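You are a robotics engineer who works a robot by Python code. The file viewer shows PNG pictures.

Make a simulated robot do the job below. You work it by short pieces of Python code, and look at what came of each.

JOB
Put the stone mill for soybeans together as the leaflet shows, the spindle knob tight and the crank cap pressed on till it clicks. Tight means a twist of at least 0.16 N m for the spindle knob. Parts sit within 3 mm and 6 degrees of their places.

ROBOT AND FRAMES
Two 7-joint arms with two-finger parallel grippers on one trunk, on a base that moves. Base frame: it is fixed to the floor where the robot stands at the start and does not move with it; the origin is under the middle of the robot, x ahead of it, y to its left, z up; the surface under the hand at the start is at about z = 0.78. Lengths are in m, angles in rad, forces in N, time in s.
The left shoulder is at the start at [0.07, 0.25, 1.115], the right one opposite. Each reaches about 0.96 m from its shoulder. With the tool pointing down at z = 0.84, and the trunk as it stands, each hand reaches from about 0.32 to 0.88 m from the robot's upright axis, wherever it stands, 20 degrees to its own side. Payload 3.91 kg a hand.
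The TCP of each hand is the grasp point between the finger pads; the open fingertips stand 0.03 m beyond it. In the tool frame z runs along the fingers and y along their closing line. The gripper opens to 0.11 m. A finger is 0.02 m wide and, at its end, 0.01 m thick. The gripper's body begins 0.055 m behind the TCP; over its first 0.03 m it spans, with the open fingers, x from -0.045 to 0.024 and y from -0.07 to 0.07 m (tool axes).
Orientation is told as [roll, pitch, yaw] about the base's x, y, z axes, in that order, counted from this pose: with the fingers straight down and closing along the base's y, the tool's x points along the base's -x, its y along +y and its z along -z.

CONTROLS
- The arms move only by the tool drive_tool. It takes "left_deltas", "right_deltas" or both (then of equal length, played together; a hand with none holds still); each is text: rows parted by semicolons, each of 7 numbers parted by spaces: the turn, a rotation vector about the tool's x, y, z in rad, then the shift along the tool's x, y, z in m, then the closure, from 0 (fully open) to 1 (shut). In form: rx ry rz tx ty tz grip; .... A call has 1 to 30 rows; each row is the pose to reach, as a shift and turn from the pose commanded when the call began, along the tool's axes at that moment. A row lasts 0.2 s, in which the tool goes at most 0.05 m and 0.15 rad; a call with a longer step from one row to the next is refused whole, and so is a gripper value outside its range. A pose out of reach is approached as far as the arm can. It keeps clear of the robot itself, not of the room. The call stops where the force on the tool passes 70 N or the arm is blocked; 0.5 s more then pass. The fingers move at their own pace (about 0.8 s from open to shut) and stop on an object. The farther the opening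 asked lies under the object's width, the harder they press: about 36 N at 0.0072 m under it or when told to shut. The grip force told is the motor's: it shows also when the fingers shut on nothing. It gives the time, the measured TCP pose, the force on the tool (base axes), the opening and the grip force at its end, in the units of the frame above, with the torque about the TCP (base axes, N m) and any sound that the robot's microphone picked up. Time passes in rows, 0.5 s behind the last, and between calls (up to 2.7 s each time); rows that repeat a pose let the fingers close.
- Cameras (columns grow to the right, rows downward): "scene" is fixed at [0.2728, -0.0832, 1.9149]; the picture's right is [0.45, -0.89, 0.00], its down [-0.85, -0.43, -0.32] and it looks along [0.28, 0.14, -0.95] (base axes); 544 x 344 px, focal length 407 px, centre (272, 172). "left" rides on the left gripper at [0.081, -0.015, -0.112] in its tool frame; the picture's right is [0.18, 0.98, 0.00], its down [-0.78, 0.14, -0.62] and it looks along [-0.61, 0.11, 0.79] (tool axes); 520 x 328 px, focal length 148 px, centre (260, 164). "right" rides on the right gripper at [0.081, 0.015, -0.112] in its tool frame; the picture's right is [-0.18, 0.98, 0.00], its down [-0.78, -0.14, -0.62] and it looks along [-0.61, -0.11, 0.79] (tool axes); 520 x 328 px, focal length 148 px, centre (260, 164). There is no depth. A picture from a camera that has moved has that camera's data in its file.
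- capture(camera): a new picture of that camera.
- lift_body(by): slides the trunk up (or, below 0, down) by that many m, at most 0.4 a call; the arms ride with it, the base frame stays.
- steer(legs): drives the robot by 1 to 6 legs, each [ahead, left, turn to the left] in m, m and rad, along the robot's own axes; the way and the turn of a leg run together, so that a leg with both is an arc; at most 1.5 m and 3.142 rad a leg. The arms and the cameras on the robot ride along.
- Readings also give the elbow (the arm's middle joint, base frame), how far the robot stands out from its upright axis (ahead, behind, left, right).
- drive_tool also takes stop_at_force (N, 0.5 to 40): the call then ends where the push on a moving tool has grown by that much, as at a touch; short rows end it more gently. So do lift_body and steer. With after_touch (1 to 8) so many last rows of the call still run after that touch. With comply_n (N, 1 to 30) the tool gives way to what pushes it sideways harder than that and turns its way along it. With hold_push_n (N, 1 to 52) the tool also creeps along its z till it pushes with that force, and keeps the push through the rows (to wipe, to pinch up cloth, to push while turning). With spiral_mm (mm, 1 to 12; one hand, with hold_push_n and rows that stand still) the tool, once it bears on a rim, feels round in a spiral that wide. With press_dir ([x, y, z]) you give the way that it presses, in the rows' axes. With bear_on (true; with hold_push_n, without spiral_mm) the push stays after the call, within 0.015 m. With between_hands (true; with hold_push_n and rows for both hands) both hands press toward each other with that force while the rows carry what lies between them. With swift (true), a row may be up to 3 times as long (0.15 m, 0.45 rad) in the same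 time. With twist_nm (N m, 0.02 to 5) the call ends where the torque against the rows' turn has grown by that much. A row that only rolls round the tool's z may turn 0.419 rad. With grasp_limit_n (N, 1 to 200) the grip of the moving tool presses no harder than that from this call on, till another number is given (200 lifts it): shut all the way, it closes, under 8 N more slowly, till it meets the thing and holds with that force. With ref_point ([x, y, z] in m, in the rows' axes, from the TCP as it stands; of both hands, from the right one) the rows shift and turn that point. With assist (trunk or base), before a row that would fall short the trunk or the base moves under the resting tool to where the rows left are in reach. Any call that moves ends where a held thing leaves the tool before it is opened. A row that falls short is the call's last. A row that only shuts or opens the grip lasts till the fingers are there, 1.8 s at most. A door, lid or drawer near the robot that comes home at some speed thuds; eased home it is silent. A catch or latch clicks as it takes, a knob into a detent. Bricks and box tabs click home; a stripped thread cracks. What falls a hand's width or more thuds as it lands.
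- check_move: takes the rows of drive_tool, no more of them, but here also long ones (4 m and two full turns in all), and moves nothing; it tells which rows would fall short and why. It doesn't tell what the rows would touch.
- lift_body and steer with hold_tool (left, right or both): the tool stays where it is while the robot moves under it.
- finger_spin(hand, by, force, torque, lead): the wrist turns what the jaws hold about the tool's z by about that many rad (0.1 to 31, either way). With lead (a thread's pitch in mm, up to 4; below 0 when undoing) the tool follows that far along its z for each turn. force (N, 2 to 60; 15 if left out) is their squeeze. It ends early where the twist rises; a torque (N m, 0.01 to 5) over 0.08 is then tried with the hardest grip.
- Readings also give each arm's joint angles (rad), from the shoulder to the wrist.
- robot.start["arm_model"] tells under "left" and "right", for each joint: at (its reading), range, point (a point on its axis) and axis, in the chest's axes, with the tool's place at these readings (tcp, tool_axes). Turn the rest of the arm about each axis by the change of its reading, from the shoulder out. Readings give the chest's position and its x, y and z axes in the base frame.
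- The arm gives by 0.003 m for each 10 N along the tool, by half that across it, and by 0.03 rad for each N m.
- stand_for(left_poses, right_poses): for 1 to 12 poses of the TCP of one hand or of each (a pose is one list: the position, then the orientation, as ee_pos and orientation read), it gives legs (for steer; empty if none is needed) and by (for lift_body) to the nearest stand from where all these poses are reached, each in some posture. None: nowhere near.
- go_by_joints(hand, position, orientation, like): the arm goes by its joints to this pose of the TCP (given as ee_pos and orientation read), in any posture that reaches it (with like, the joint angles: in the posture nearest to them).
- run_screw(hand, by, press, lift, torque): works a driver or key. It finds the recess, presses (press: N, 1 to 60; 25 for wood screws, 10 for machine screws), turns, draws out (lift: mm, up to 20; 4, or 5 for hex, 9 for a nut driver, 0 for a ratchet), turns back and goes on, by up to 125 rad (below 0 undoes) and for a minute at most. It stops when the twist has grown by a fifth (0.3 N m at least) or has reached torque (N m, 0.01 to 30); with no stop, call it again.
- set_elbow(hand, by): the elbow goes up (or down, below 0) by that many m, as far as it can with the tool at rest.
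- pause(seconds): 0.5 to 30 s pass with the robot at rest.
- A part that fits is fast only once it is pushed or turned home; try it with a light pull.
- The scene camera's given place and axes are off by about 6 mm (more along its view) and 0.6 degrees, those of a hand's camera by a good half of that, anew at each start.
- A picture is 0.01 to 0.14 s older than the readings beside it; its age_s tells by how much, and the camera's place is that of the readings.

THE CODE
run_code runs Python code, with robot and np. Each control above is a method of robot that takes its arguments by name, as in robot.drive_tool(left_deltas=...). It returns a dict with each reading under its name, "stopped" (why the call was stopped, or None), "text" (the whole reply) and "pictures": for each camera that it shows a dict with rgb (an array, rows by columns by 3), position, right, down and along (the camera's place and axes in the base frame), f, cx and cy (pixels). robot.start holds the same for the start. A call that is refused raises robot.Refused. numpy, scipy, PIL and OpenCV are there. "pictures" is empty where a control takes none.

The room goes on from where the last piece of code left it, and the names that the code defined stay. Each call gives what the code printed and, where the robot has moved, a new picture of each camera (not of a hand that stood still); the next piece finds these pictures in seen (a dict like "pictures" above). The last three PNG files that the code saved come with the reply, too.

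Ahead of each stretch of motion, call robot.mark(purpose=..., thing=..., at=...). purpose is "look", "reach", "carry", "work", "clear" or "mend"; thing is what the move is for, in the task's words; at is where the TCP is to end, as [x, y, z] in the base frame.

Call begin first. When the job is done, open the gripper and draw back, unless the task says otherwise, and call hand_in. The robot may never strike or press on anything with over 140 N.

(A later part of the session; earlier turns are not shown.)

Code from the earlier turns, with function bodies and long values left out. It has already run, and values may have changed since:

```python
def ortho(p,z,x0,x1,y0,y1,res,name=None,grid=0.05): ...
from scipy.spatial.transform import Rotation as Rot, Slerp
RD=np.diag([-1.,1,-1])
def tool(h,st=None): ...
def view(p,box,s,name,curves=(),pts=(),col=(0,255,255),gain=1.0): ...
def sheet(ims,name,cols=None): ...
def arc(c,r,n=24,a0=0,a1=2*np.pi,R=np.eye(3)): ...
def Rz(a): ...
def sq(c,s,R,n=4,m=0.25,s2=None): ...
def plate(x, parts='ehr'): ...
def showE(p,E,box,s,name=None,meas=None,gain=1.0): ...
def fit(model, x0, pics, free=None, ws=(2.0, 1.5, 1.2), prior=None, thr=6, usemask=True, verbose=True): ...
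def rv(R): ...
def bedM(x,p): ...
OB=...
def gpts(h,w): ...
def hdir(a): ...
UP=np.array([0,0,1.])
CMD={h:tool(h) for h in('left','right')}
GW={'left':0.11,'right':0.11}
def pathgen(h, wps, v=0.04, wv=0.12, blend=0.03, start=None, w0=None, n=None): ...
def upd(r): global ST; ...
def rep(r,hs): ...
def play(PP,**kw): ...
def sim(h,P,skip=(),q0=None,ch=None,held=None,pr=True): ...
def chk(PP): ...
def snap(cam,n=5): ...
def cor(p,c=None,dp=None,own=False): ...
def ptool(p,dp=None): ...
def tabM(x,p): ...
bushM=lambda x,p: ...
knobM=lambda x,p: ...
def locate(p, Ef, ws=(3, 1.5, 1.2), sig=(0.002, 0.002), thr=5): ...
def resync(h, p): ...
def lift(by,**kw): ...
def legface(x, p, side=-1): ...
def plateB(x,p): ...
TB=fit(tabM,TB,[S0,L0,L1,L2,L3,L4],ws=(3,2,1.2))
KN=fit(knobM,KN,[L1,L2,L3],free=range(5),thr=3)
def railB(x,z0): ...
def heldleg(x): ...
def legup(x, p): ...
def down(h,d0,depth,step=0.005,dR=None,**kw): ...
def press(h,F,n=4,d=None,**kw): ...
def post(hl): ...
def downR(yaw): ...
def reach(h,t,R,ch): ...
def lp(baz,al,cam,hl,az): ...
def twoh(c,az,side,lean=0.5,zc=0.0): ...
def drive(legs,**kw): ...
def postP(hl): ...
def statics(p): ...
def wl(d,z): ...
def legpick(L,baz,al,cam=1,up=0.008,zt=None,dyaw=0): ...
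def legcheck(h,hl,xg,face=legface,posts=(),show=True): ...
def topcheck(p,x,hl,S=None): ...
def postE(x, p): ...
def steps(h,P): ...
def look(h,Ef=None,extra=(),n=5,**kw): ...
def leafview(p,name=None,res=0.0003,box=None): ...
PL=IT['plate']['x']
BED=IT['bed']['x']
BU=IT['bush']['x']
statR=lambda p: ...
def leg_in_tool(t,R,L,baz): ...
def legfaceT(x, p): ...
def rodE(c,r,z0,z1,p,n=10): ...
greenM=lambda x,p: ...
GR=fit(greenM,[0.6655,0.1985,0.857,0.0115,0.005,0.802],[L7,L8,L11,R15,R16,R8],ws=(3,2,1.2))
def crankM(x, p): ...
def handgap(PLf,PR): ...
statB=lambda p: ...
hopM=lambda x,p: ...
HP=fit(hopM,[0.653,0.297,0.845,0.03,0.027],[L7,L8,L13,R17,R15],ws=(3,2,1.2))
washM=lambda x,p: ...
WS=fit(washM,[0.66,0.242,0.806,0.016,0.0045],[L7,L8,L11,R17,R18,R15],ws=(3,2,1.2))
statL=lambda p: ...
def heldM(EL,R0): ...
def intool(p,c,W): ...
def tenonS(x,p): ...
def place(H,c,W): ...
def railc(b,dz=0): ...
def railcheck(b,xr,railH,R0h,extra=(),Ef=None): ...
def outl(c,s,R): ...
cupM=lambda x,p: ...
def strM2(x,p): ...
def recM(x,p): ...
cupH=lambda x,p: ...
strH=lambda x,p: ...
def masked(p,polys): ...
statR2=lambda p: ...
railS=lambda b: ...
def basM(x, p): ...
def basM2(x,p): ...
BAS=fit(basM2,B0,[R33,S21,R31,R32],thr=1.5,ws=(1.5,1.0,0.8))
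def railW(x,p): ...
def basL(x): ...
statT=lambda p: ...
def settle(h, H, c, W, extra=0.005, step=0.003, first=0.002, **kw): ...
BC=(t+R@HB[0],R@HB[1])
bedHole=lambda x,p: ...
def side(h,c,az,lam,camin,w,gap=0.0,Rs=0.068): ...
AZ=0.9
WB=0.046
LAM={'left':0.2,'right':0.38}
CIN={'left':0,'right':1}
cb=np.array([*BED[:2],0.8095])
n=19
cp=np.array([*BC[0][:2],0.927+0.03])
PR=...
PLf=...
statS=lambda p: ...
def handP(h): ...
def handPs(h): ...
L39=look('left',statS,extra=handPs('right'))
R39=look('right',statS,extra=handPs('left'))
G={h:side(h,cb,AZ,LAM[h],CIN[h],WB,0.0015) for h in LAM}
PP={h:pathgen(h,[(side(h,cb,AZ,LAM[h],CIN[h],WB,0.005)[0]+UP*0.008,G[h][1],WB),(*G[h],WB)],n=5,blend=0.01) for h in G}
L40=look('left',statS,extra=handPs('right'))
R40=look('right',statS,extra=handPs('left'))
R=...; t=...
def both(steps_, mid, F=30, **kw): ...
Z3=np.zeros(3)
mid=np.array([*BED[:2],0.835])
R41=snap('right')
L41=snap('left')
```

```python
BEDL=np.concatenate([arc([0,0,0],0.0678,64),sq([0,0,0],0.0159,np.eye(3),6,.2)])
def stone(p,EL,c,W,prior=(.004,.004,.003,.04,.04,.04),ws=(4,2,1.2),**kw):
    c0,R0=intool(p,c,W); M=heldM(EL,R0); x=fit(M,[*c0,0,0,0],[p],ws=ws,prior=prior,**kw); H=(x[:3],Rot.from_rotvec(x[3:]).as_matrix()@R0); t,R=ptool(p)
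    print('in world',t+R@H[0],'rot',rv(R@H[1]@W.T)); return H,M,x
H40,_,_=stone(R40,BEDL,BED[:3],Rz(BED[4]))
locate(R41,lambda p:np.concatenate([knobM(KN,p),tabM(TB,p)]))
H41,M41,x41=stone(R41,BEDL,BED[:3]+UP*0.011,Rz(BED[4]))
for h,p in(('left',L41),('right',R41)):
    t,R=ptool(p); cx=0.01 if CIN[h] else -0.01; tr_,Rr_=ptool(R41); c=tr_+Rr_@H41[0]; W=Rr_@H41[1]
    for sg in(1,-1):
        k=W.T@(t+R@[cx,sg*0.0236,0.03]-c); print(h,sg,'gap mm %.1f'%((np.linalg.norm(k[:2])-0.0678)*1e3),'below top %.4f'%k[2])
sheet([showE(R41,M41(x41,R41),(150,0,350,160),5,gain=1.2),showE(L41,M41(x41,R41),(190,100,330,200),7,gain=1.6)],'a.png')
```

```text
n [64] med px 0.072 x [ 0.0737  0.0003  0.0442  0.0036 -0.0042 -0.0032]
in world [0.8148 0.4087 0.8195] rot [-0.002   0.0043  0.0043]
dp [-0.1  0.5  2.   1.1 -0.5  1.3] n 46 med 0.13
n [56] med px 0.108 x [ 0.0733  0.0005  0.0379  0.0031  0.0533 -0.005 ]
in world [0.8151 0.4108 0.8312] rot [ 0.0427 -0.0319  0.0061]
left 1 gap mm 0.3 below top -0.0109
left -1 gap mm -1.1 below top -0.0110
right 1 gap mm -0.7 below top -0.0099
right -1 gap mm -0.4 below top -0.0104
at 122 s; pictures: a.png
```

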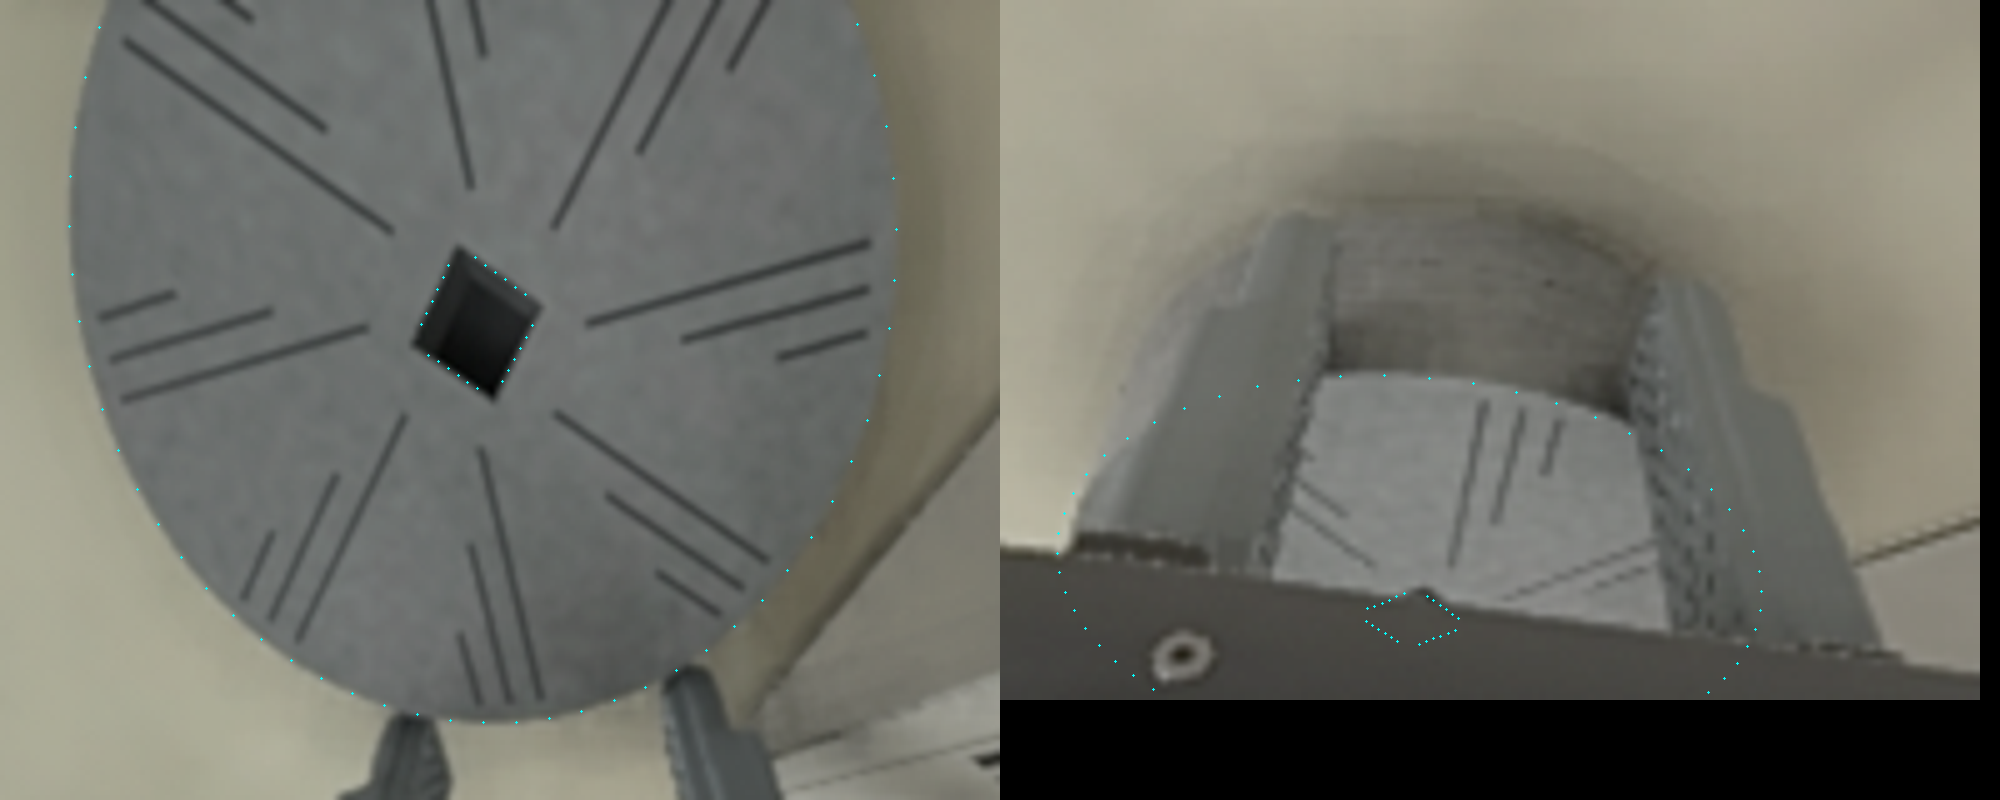

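```python
def ease(n): 
    k=np.arange(n)+.5; sp=np.minimum(1,np.minimum(k/2.5,(n-k)/2.5)); return np.cumsum(sp)/sp.sum()
CMD['right']=ptool(R41);CMD['left']=tool('left')
t,R=ptool(R41); mid=t+R@H41[0]; W=R@H41[1]; lev=rv(Rz(BED[4])@W.T); lev[2]=0; print(lev)
r=both([(np.array([-0.03*s*s,0,0.065*s]),lev*s) for s in ease(7)],mid)
assert not r['stopped']
r=lift(0.10)
R42=snap('right'); t,R=ptool(R42); H42,M42,x42=stone(R42,BEDL,t+R@H41[0],R@H41[1])
print(rv(R@H42[1]@Rz(BED[4]).T),H42[0]-H41[0])
```

```text
[-0.0427  0.0319  0.    ]
t 124.0 stopped: None
  left [0.8328 0.4725 0.9123] [-0.006 -0.184 -2.214] dev mm [ 0.7 -0.6  0.1] mrad [4. 6. 4.] F [21.0, 23.1, -7.4] T [0.81, -0.55, 0.37] w 0.0471 2.5 q [1.541, 0.852, -1.862, 1.241, -1.309, 1.319, 1.255]
  right [0.7351 0.3474 0.9109] [ 0.003  0.29  -2.234] dev mm [ 0.5 -0.  -1.1] mrad [8. 1. 2.] F [-22.0, -22.7, -7.4] T [-0.78, 0.54, 0.06] w 0.0472 5.7 q [1.382, -0.269, -1.698, 1.098, -1.854, 1.162, 0.525]
  | left joints allow a turn about the tool's z of: [4.189, -1.745]
  | right joints allow a turn about the tool's z of: [2.618, -3.491]
mean None None
t 125.8 stopped: None
  left [0.8332 0.4739 1.0132] [-0.005 -0.185 -2.218] dev mm [1.1 0.8 1. ] mrad [ 2.  6. -0.] F [20.9, 22.3, -6.4] T [0.78, -0.53, 0.48] w 0.0472 3.3 q [1.536, 0.857, -1.848, 1.246, -1.316, 1.326, 1.255]
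  right [0.7351 0.3473 1.0097] [ 0.001  0.289 -2.235] dev mm [ 0.5 -0.1 -2.3] mrad [8. 3. 1.] F [-20.3, -22.1, -7.4] T [-0.75, 0.51, 0.04] w 0.0472 5.6 q [1.384, -0.269, -1.698, 1.1, -1.85, 1.166, 0.527]
[0.1736, 0.0739, 1.3261]
n [64] med px 0.099 x [ 0.0732  0.0005  0.0384  0.0022  0.0051 -0.0035]
in world [0.7859 0.4104 0.9931] rot [ 0.0047 -0.0023  0.004 ]
[0.0137 0.0001 0.0105] [-0.0001  0.0001  0.0005]
at 126 s; pictures: scene, right, left
```

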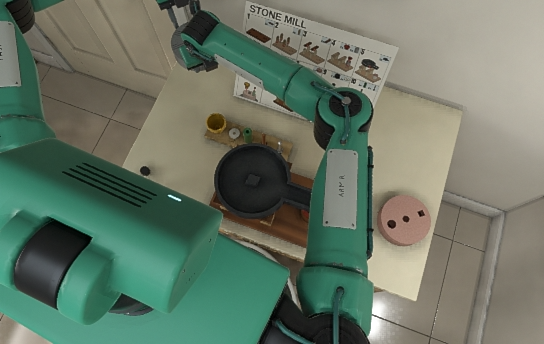

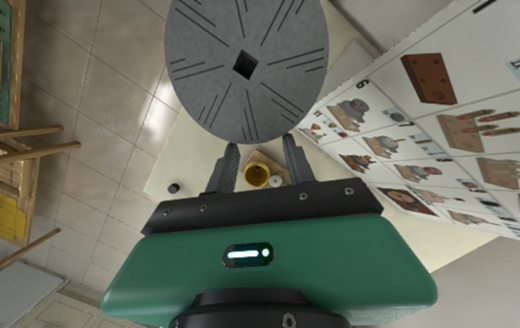

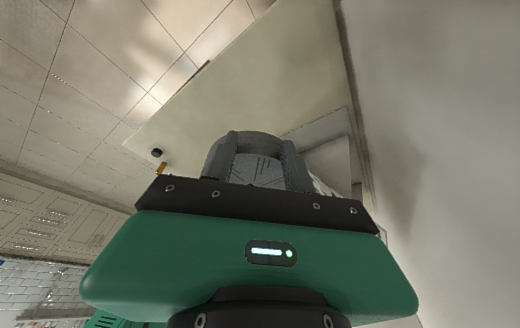

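```python
r=drive([[-0.105,-0.10,0.0]])
R43=snap('right');L43=snap('left');S43=snap('scene',10)
def stoneP(p,H,hgt=0.04): t,R=ptool(p); return np.array([[0.069*np.cos(a),0.069*np.sin(a),z] for a in np.linspace(0,6.28,40) for z in(0,-hgt)])@(R@H[1]).T+t+R@H[0]
basW=lambda x,p:basL(BAS)@(Rot.from_rotvec([x[4],x[5],0]).as_matrix()@Rz(x[3])).T+x[:3]
BX=fit(basW,[*BC[0],PL[3]-np.pi/2-0.007,0,0],[S43],thr=2,free=[0,1,3],ws=(1.5,1))
masked(R43,[stoneP(R43,H42)]); locate(R43,lambda p:np.concatenate([statT(p)[:-len(bedM(BED,p))],basW(BX,p)]))
H43,M43,x43=stone(R43,BEDL,ptool(R43)[0]+ptool(R43)[1]@H42[0],ptool(R43)[1]@H42[1],usemask=False)
showE(R43,np.concatenate([M43(x43,R43),basW(BX,R43),statT(R43)]),(0,0,520,240),3,'a.png',gain=1.2)
```

```text
t 127.7 stopped: None
  left [0.7288 0.3695 1.0141] [-0.001 -0.181 -2.222] dev mm [-2.6  1.7  1.9] mrad [3. 0. 4.] F [20.6, 20.8, -6.8] T [0.78, -0.56, 0.49] w 0.0472 3.3 q [1.536, 0.857, -1.848, 1.248, -1.318, 1.325, 1.257]
  right [0.6302 0.2436 1.0106] [ 0.003  0.291 -2.241] dev mm [-2.8  0.8 -1.4] mrad [9. 0. 2.] F [-21.2, -21.2, -7.1] T [-0.71, 0.54, 0.05] w 0.0472 6.5 q [1.386, -0.267, -1.698, 1.105, -1.852, 1.166, 0.532]
base [ 0.0608 -0.0312 -0.005 ]
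n [132] med px 0.111 x [ 0.5239  0.1008  0.9445 -1.4525  0.      0.    ]
dp [-0.4 -0.5  1.8  0.9  1.3 -0.7] n 161 med 0.19
n [69] med px 0.096 x [ 0.0731  0.0005  0.0388 -0.0048 -0.0072  0.0028]
in world [0.6812 0.306  0.9962] rot [-0.008   0.0016 -0.0041]
at 128 s; pictures: scene, right, left, a.png
```

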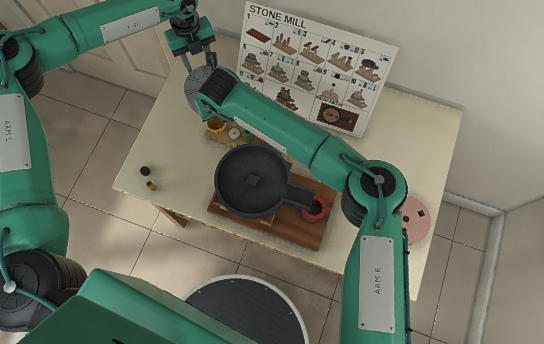

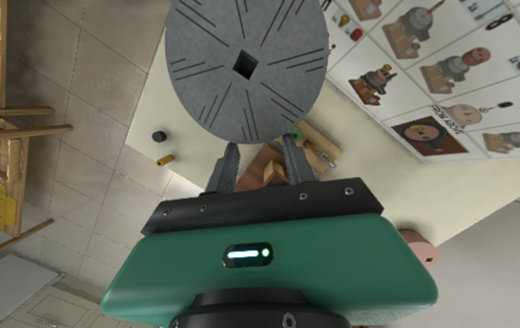

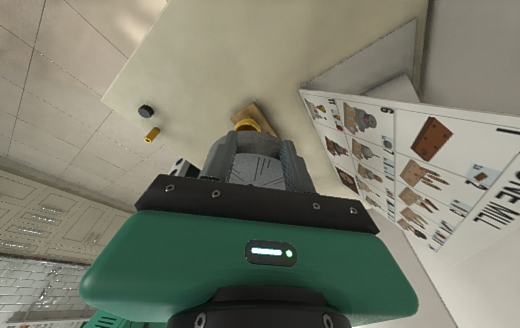

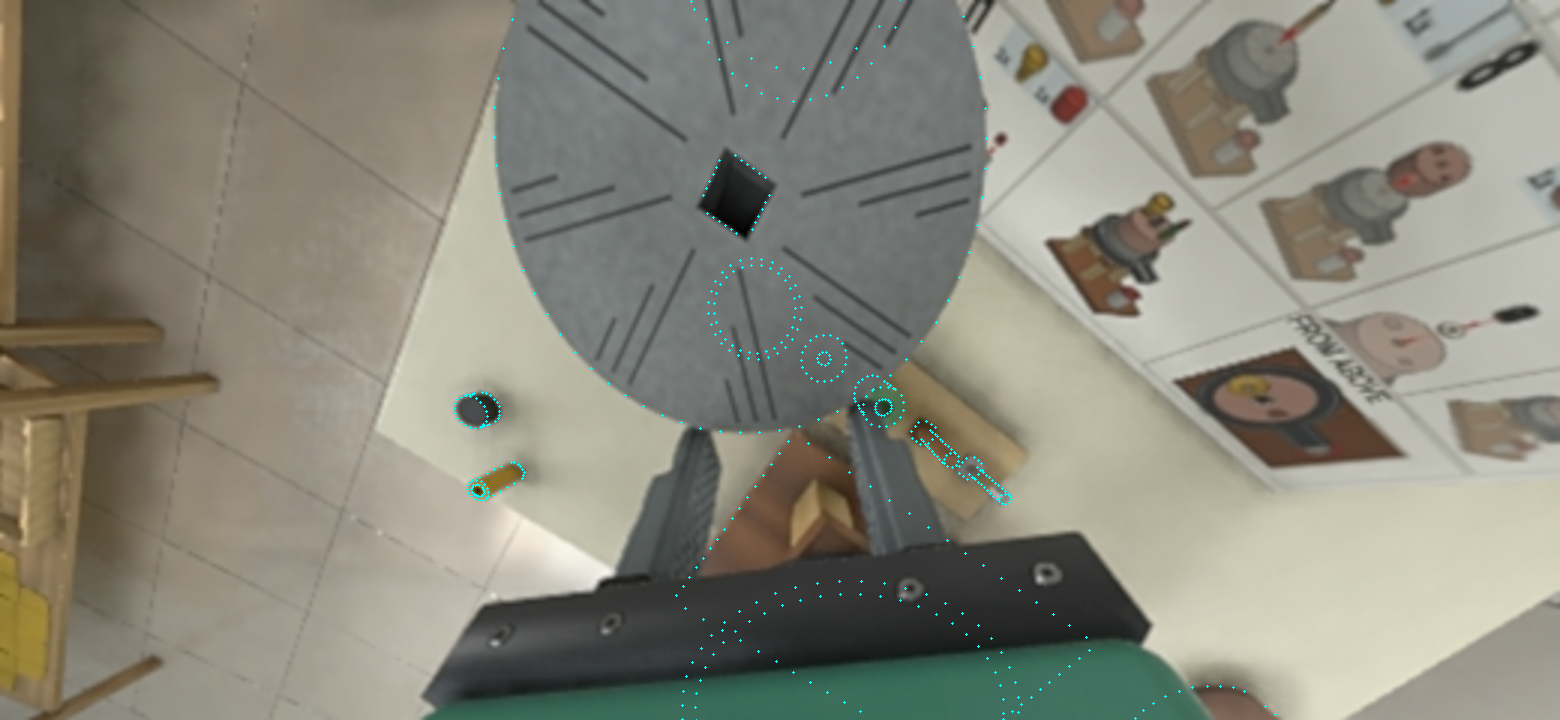

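```python
CMD['right']=ptool(R43);CMD['left']=tool('left')
t,R=ptool(R43); mid=t+R@H43[0]; W=R@H43[1]
WT=Rz(BX[3]+np.pi/2); ZF=BX[2]-0.017
goal=np.array([BX[0],BX[1],ZF+0.04+0.018]); rot=rv(WT@W.T); print(rot)
def carry2(mid,wps,rot,n,blend=0.02):
    P=pathgen('right',[(w,np.zeros(3)) for w in wps],start=(mid,RD),n=n,blend=blend) if False else None
    K=[np.array(mid)]+[np.array(w) for w in wps]; D=[K[0]];prev=K[0]
    for i in range(1,len(K)):
        if i<len(K)-1:
            a=K[i]+(K[i-1]-K[i])*min(.45,blend/np.linalg.norm(K[i]-K[i-1]));b=K[i]+(K[i+1]-K[i])*min(.45,blend/np.linalg.norm(K[i]-K[i+1]))
            D+=[prev+(a-prev)*s for s in np.linspace(0,1,20)[1:]]+[(1-s)**2*a+2*s*(1-s)*K[i]+s*s*b for s in np.linspace(0,1,12)[1:]];prev=b
        else: D+=[prev+(K[i]-prev)*s for s in np.linspace(0,1,20)[1:]]
    D=np.array(D);S=np.concatenate([[0],np.cumsum(np.linalg.norm(np.diff(D,axis=0),axis=1))]); e=ease(n)
    return [(np.array([np.interp(u*S[-1],S,D[:,j]) for j in range(3)])-mid,rot*min(1,u/0.9)) for u in e]
def sim2(st,mid,SP_=None,skip=()):
    PP={}
    for h in('left','right'):
        t,R=CMD[h]; PP[h]=[(mid+d+Rot.from_rotvec(w).as_matrix()@(t-mid),Rot.from_rotvec(w).as_matrix()@R,GW[h]) for d,w in st]
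        sim(h,PP[h],skip=skip,held=None if (SP_ is None or h=='left') else (SP_-t)@R)
    chk(PP)
OB.pop('bed',None)
st=carry2(mid,[mid+[-0.02,-0.026,0.008],goal+UP*0.018,goal],rot,14,blend=0.012)
sim2(st,mid,stoneP(R43,H43),skip=('table',))
r=both(st,mid)
R44=snap('right');L44=snap('left');S44=snap('scene',10)
def seat(p,Hprev,EL,hgt=0.04,Ef=None):
    masked(p,[stoneP(p,Hprev,hgt)]+handPs('left')); locate(p,Ef or (lambda p:np.concatenate([basW(BX,p),plate(PL)[88:][:0],hopM(HP,p),knobM(KN,p),bushM(BU,p)])),thr=2.5)
    t,R=ptool(p); return stone(p,EL,t+R@Hprev[0],R@Hprev[1],usemask=False,ws=(2,1.2))
H44,M44,x44=seat(R44,H43,BEDL)
t,R=ptool(R44); W=R@H44[1]; print('bottom centre off',np.round((t+R@H44[0]-W[:,2]*0.04-[BX[0],BX[1],ZF])*1e3,1),rv(WT@W.T))
showE(R44,np.concatenate([M44(x44,R44),basW(BX,R44),statT(R44)]),(0,0,520,240),3,'a.png',gain=1.5)
showE(L44,np.concatenate([M44(x44,R44),basW(BX,R44)]),(130,60,400,220),5,'b.png',gain=1.7)
```

```text
[-0.0079 -0.0002 -0.053 ]
left rows 14 ikerr 0.000 margin 0.62 {'fing': (0.027, 'rim5', 13), 'body': (0.1091, 'rim3', 13), 'arm': (0.1832, 'wall', 0)}
right rows 14 ikerr 0.000 margin 0.14 {'fing': (0.0258, 'rim14', 13), 'body': (0.1055, 'rim15', 13), 'arm': (0.1891, 'rim15', 13), 'held': (0.0185, 'basin', 13)}
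check: every row is in reach
t 130.9 stopped: None
  left [0.5408 0.1292 1.01  ] [ 0.004 -0.228 -2.296] dev mm [-34.1 -32.5   7. ] mrad [-31.  27. -20.] F [-0.1, -0.2, -0.4] T [-0.01, 0.0, 0.04] w 0.0465 0.1 q [1.511, 0.785, -1.857, 1.981, -1.534, 1.182, 2.004]
  right [0.4995 0.076  1.0004] [ 0.005  0.325 -2.295] dev mm [29.7 35.6 -1.7] mrad [ 30. -25.  -1.] F [0.6, 0.2, -0.1] T [0.01, 0.0, -0.01] w 0.0458 0.2 q [1.386, 0.166, -1.792, 1.934, -2.124, 1.232, 1.035]
  | left joints allow a turn about the tool's z of: [2.967, -1.222]
  | right joints allow a turn about the tool's z of: [2.793, -4.538]
mean None None
dp [-0.   0.4  0.5 -0.2 -1.3 -4.3] n 47 med 0.22
n [8] med px 0.078 x [ 0.0729  0.0001  0.0421 -0.0262  0.0047 -0.0268]
in world [0.5552 0.1375 0.9845] rot [-0.0189 -0.028   0.017 ]
bottom centre off [33.4 37.3 17. ] [-0.0121  0.0542 -0.0117]
at 131 s; pictures: scene, right, left, a.png, b.png
```

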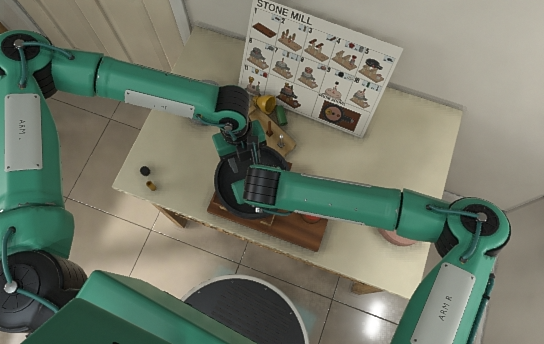

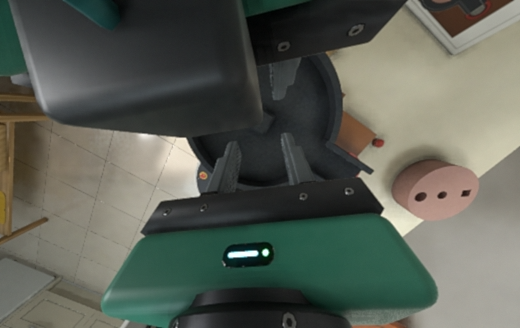

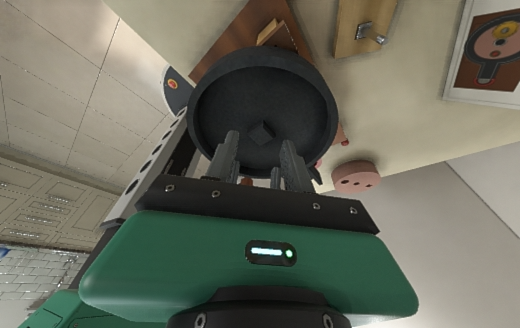

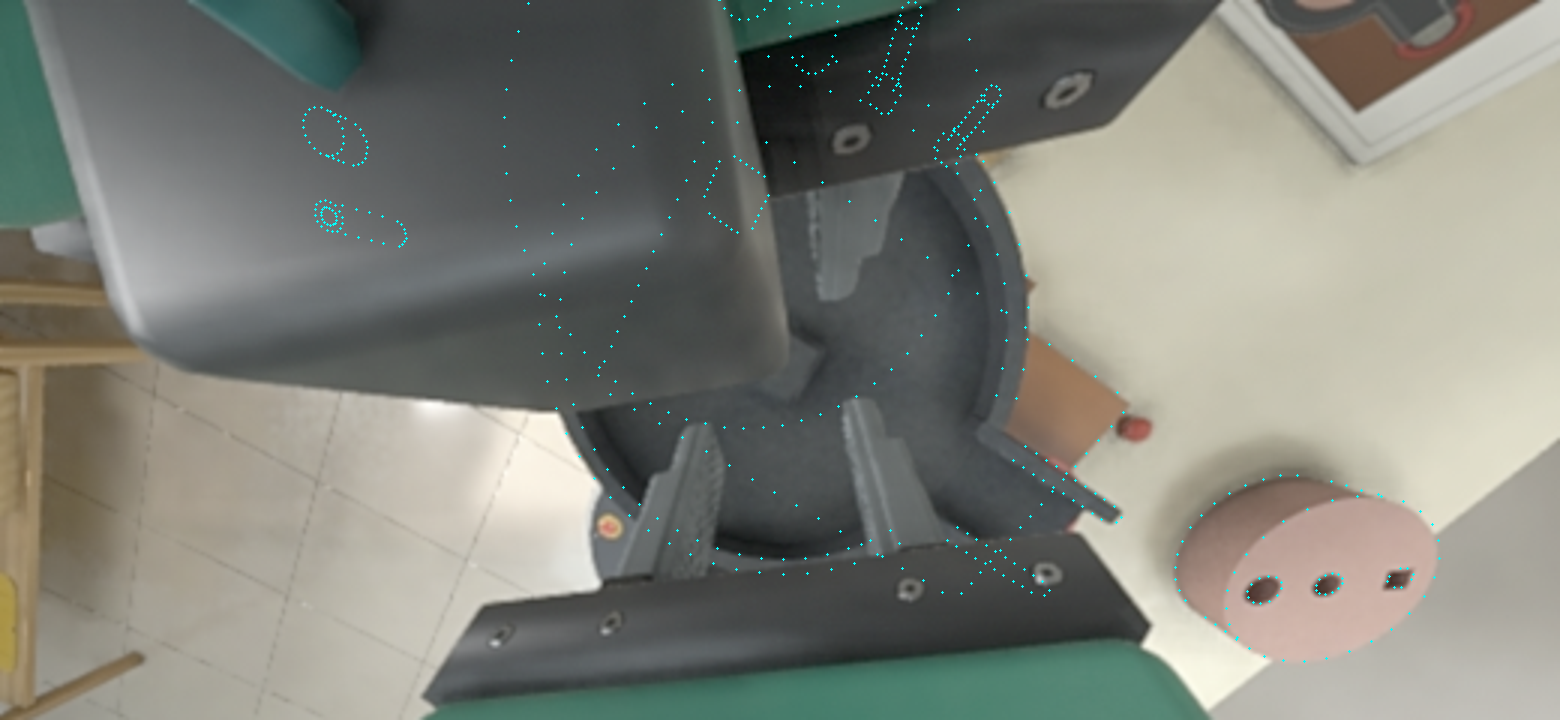

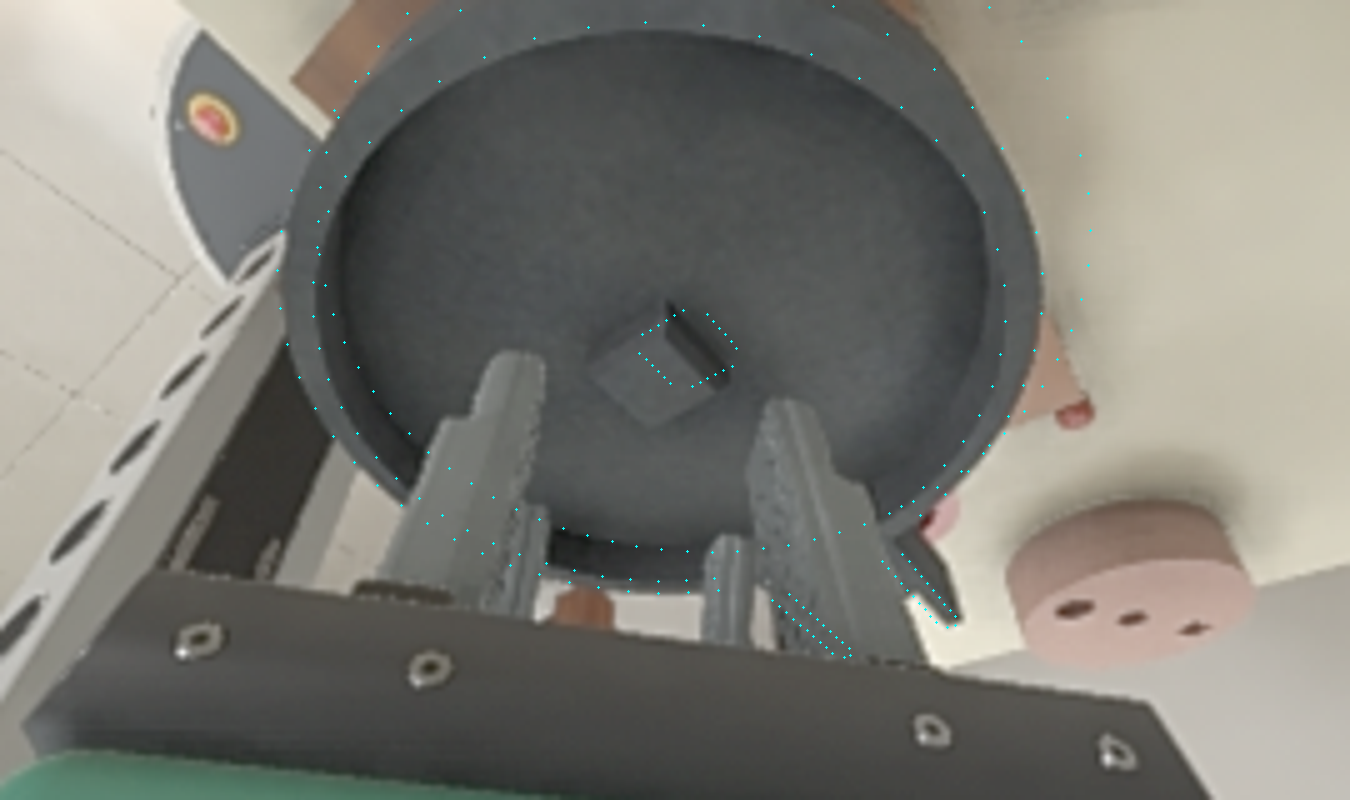

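```python
print(r['text'])
sheet([view(S44,(160,20,340,180),4.3,None,gain=1.3),view(S43,(160,20,340,180),4.3,None,gain=1.3)],'a.png')
view(L44,(0,0,520,328),3,'b.png',gain=1.3)
ortho(cor(S44),0.80,0.55,1.05,-0.2,0.55,0.0005,'c.png')
```

```text
time: 130.9
left_ee_pos: [0.5408, 0.1292, 1.01]
left_orientation: [0.004, -0.228, -2.296]
left_force: [-0.1, -0.2, -0.4]
left_torque: [-0.01, 0.0, 0.04]
left_grip_width: 0.0465
left_finger_force: 0.1
left_joint angles: [1.511, 0.785, -1.857, 1.981, -1.534, 1.182, 2.004]
left_elbow: [0.4287, 0.4867, 1.3032]
right_ee_pos: [0.4995, 0.076, 1.0004]
right_orientation: [0.005, 0.325, -2.295]
right_force: [0.6, 0.2, -0.1]
right_torque: [0.01, 0.0, -0.01]
right_grip_width: 0.0458
right_finger_force: 0.2
right_joint angles: [1.386, 0.166, -1.792, 1.934, -2.124, 1.232, 1.035]
right_elbow: [0.5203, -0.3258, 1.2494]
left joints allow a turn about the tool's z of: [2.967, -1.222]
right joints allow a turn about the tool's z of: [2.793, -4.538]
trunk travel left (down, up): [-0.762, 0.178]
robot x, y, heading: [0.061, -0.031, -0.005]
stands out: [0.565, 0.29, 0.597, 0.365]
chest position: [0.066, -0.0292, 1.3279]
chest axes: [[1.0, -0.0024, -0.0039], [0.0024, 1.0, -0.0011], [0.0039, 0.0011, 1.0]]
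at 131 s; pictures: a.png, b.png, c.png
```

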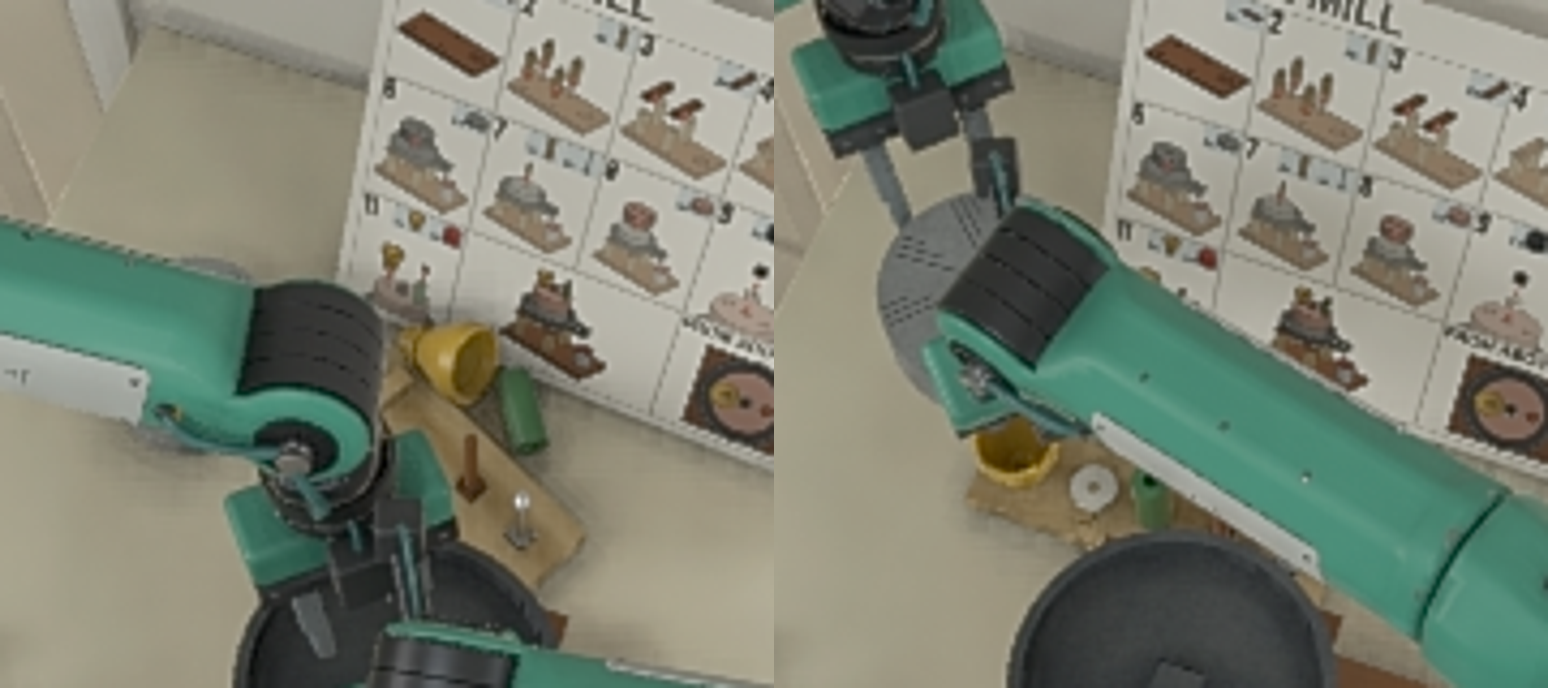

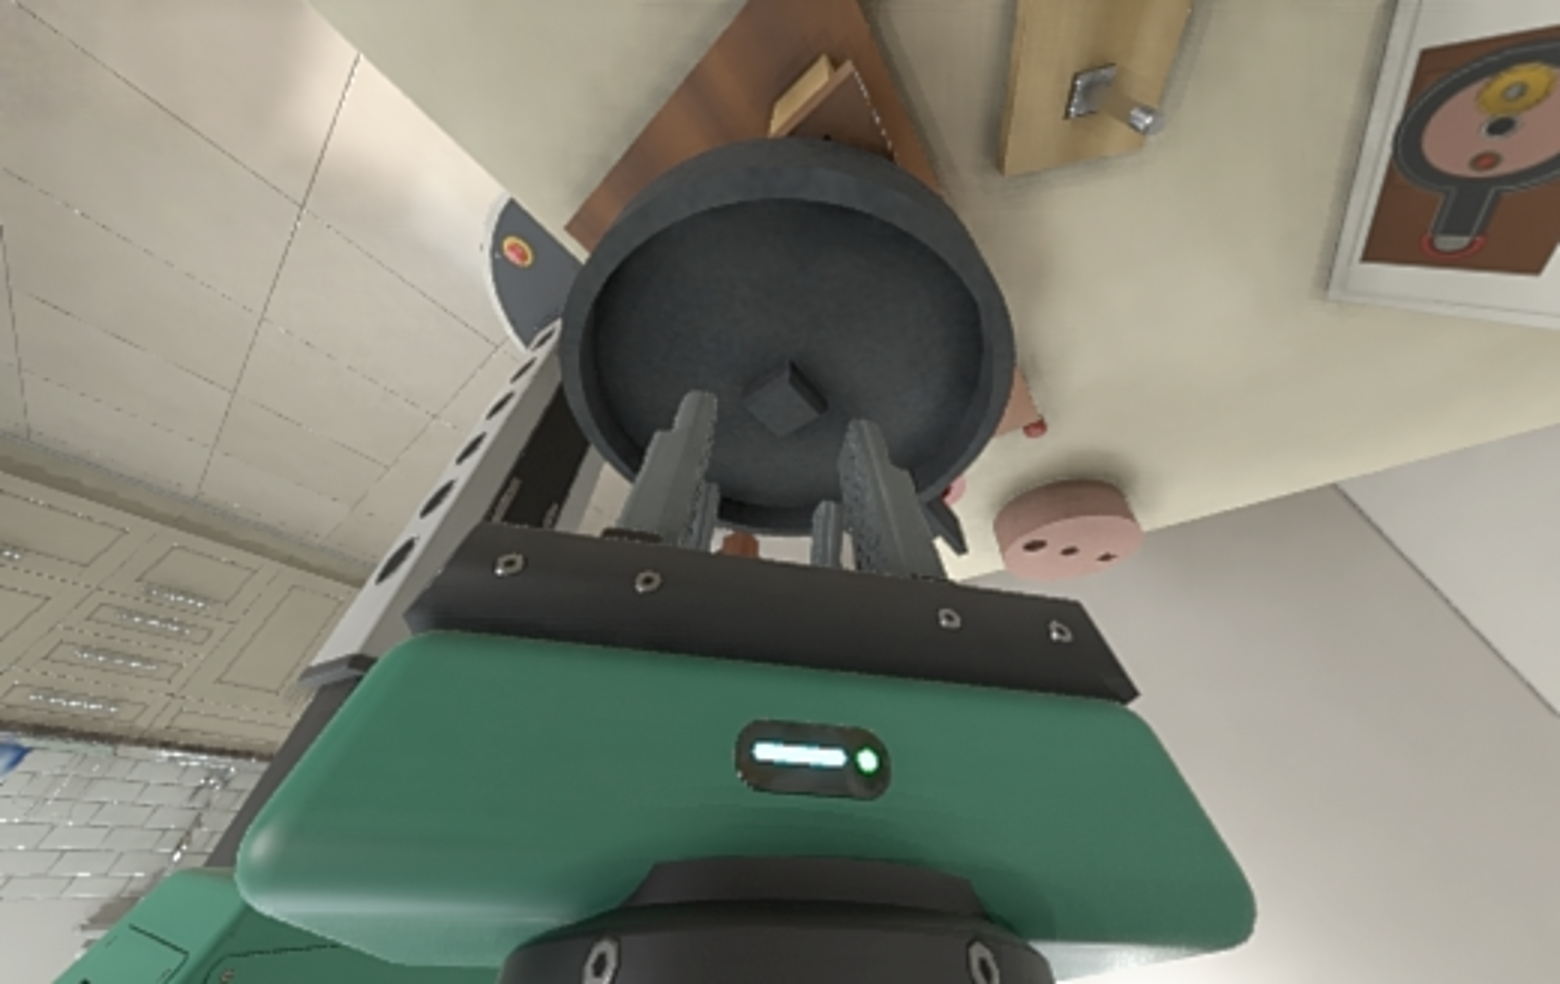

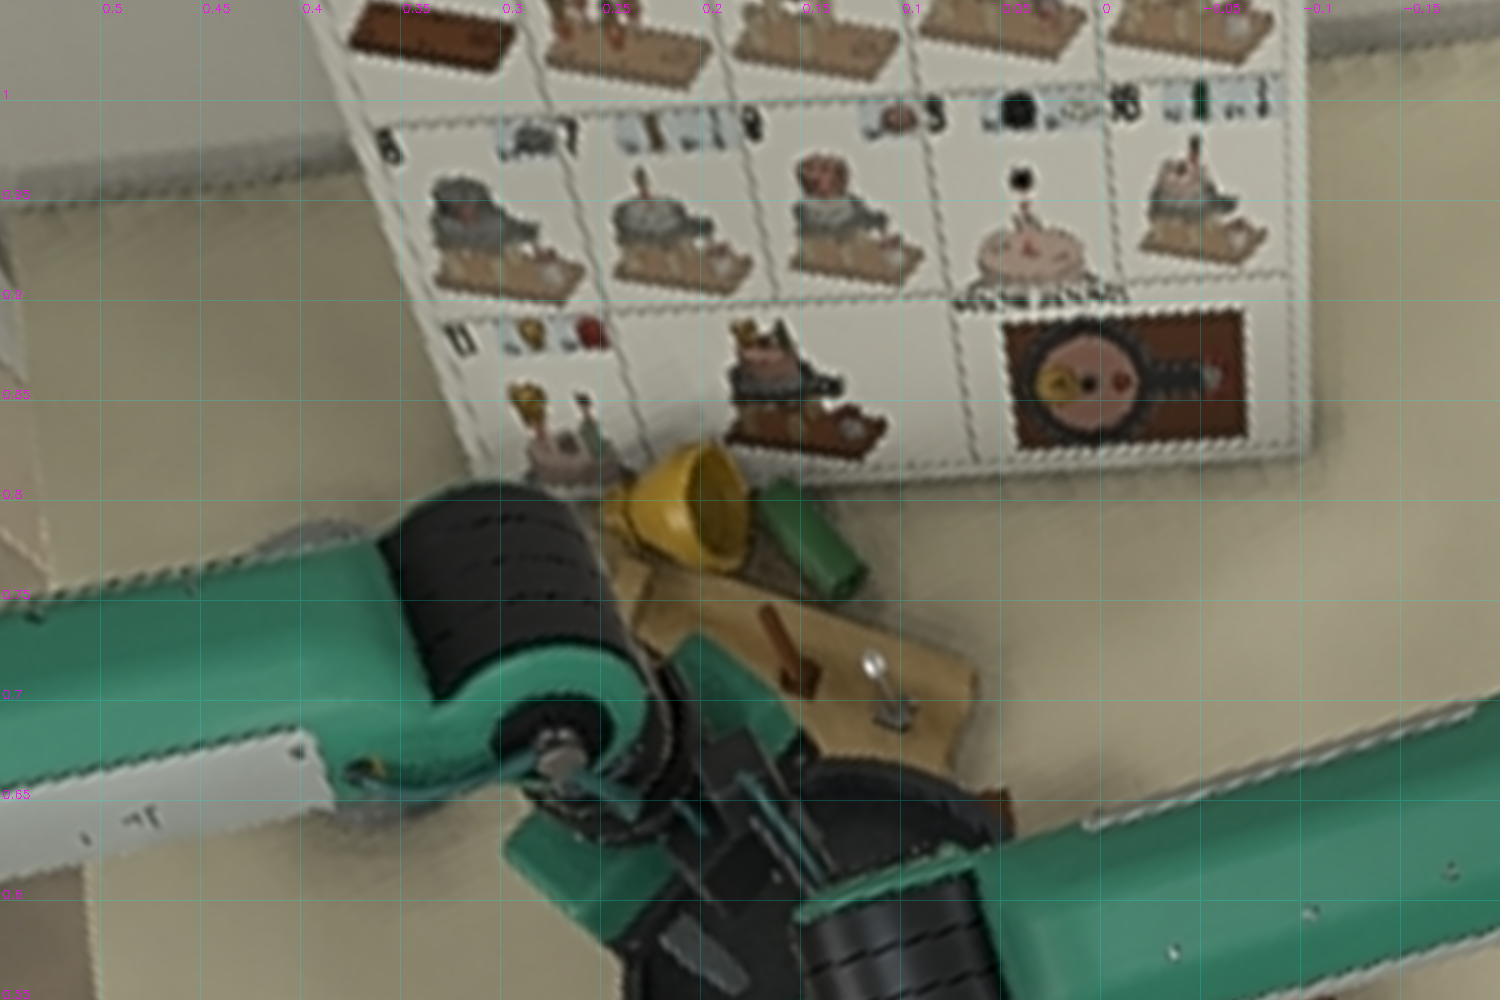

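```python
CMD['left']=tool('left');CMD['right']=tool('right')
for k in('hopper','green','washer','rack','crank','spindle'): OB.pop(k,None)
OB['debris']=('b',[0.73,0.25,0.83],np.eye(3),[0.2,0.42,0.1])
n=10
tl,Rl=CMD['left'];tr_,Rr_=CMD['right']
PLf=pathgen('left',[(tl+hdir(0.85)*0.05+UP*0.01,Rl),(np.array([0.70,0.29,1.02]),np.array([0,0,3.6]),0.06)],n=n)
PR=pathgen('right',[(tr_-hdir(0.85)*0.03+UP*0.02,Rr_),(np.array([0.47,-0.13,1.05]),np.array([0,0,-2.2]),0.06)],n=n)
sim('left',PLf);sim('right',PR);print(handgap(PLf,PR),steps('left',PLf),steps('right',PR));chk({'left':PLf,'right':PR})
robot.mark(purpose='mend',thing='look over the dropped bed stone and the scattered parts',at=[0.70,0.29,1.02])
r=play({'left':PLf,'right':PR})
L45=snap('left',8);S45=snap('scene',10);R45=snap('right',5)
view(L45,(100,0,460,200),4.3,'a.png',gain=1.3)
view(S45,(170,40,350,240),6,'b.png',gain=1.3)
```

```text
left rows 10 ikerr 0.000 margin 0.56 {'fing': (0.0416, 'rim5', 1), 'body': (0.1153, 'rim5', 0), 'arm': (0.1964, 'rim3', 0)}
right rows 10 ikerr 0.000 margin 0.3 {'fing': (0.0453, 'rim17', 1), 'body': (0.099, 'rim15', 0), 'arm': (0.1847, 'rim15', 0)}
0.003 (np.float64(0.0272), np.float64(0.069)) (np.float64(0.0263), np.float64(0.048))
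check: every row is in reach
t 133.7 stopped: None
  left [0.6996 0.2885 1.0215] [-0.001  0.002 -2.687] dev mm [-0.4 -1.5  1.5] mrad [ 2. -1. -4.] F [0.1, 0.0, -0.2] T [0.0, 0.03, 0.02] w 0.0594 0.1 q [1.576, 0.84, -1.868, 1.552, -1.567, 1.278, 1.168]
  right [ 0.4681 -0.13    1.0516] [ 0.005  0.006 -2.203] dev mm [-1.9  0.   1.6] mrad [ 2. -8. -3.] F [-0.3, -0.3, 0.8] T [0.01, -0.01, -0.03] w 0.0599 0.1 q [1.56, 0.606, -1.813, 2.236, -1.744, 1.382, 0.709]
  | left joints allow a turn about the tool's z of: [4.014, -1.745]
  | right joints allow a turn about the tool's z of: [2.269, -3.665]
at 134 s; pictures: scene, right, left, a.png, b.png
```

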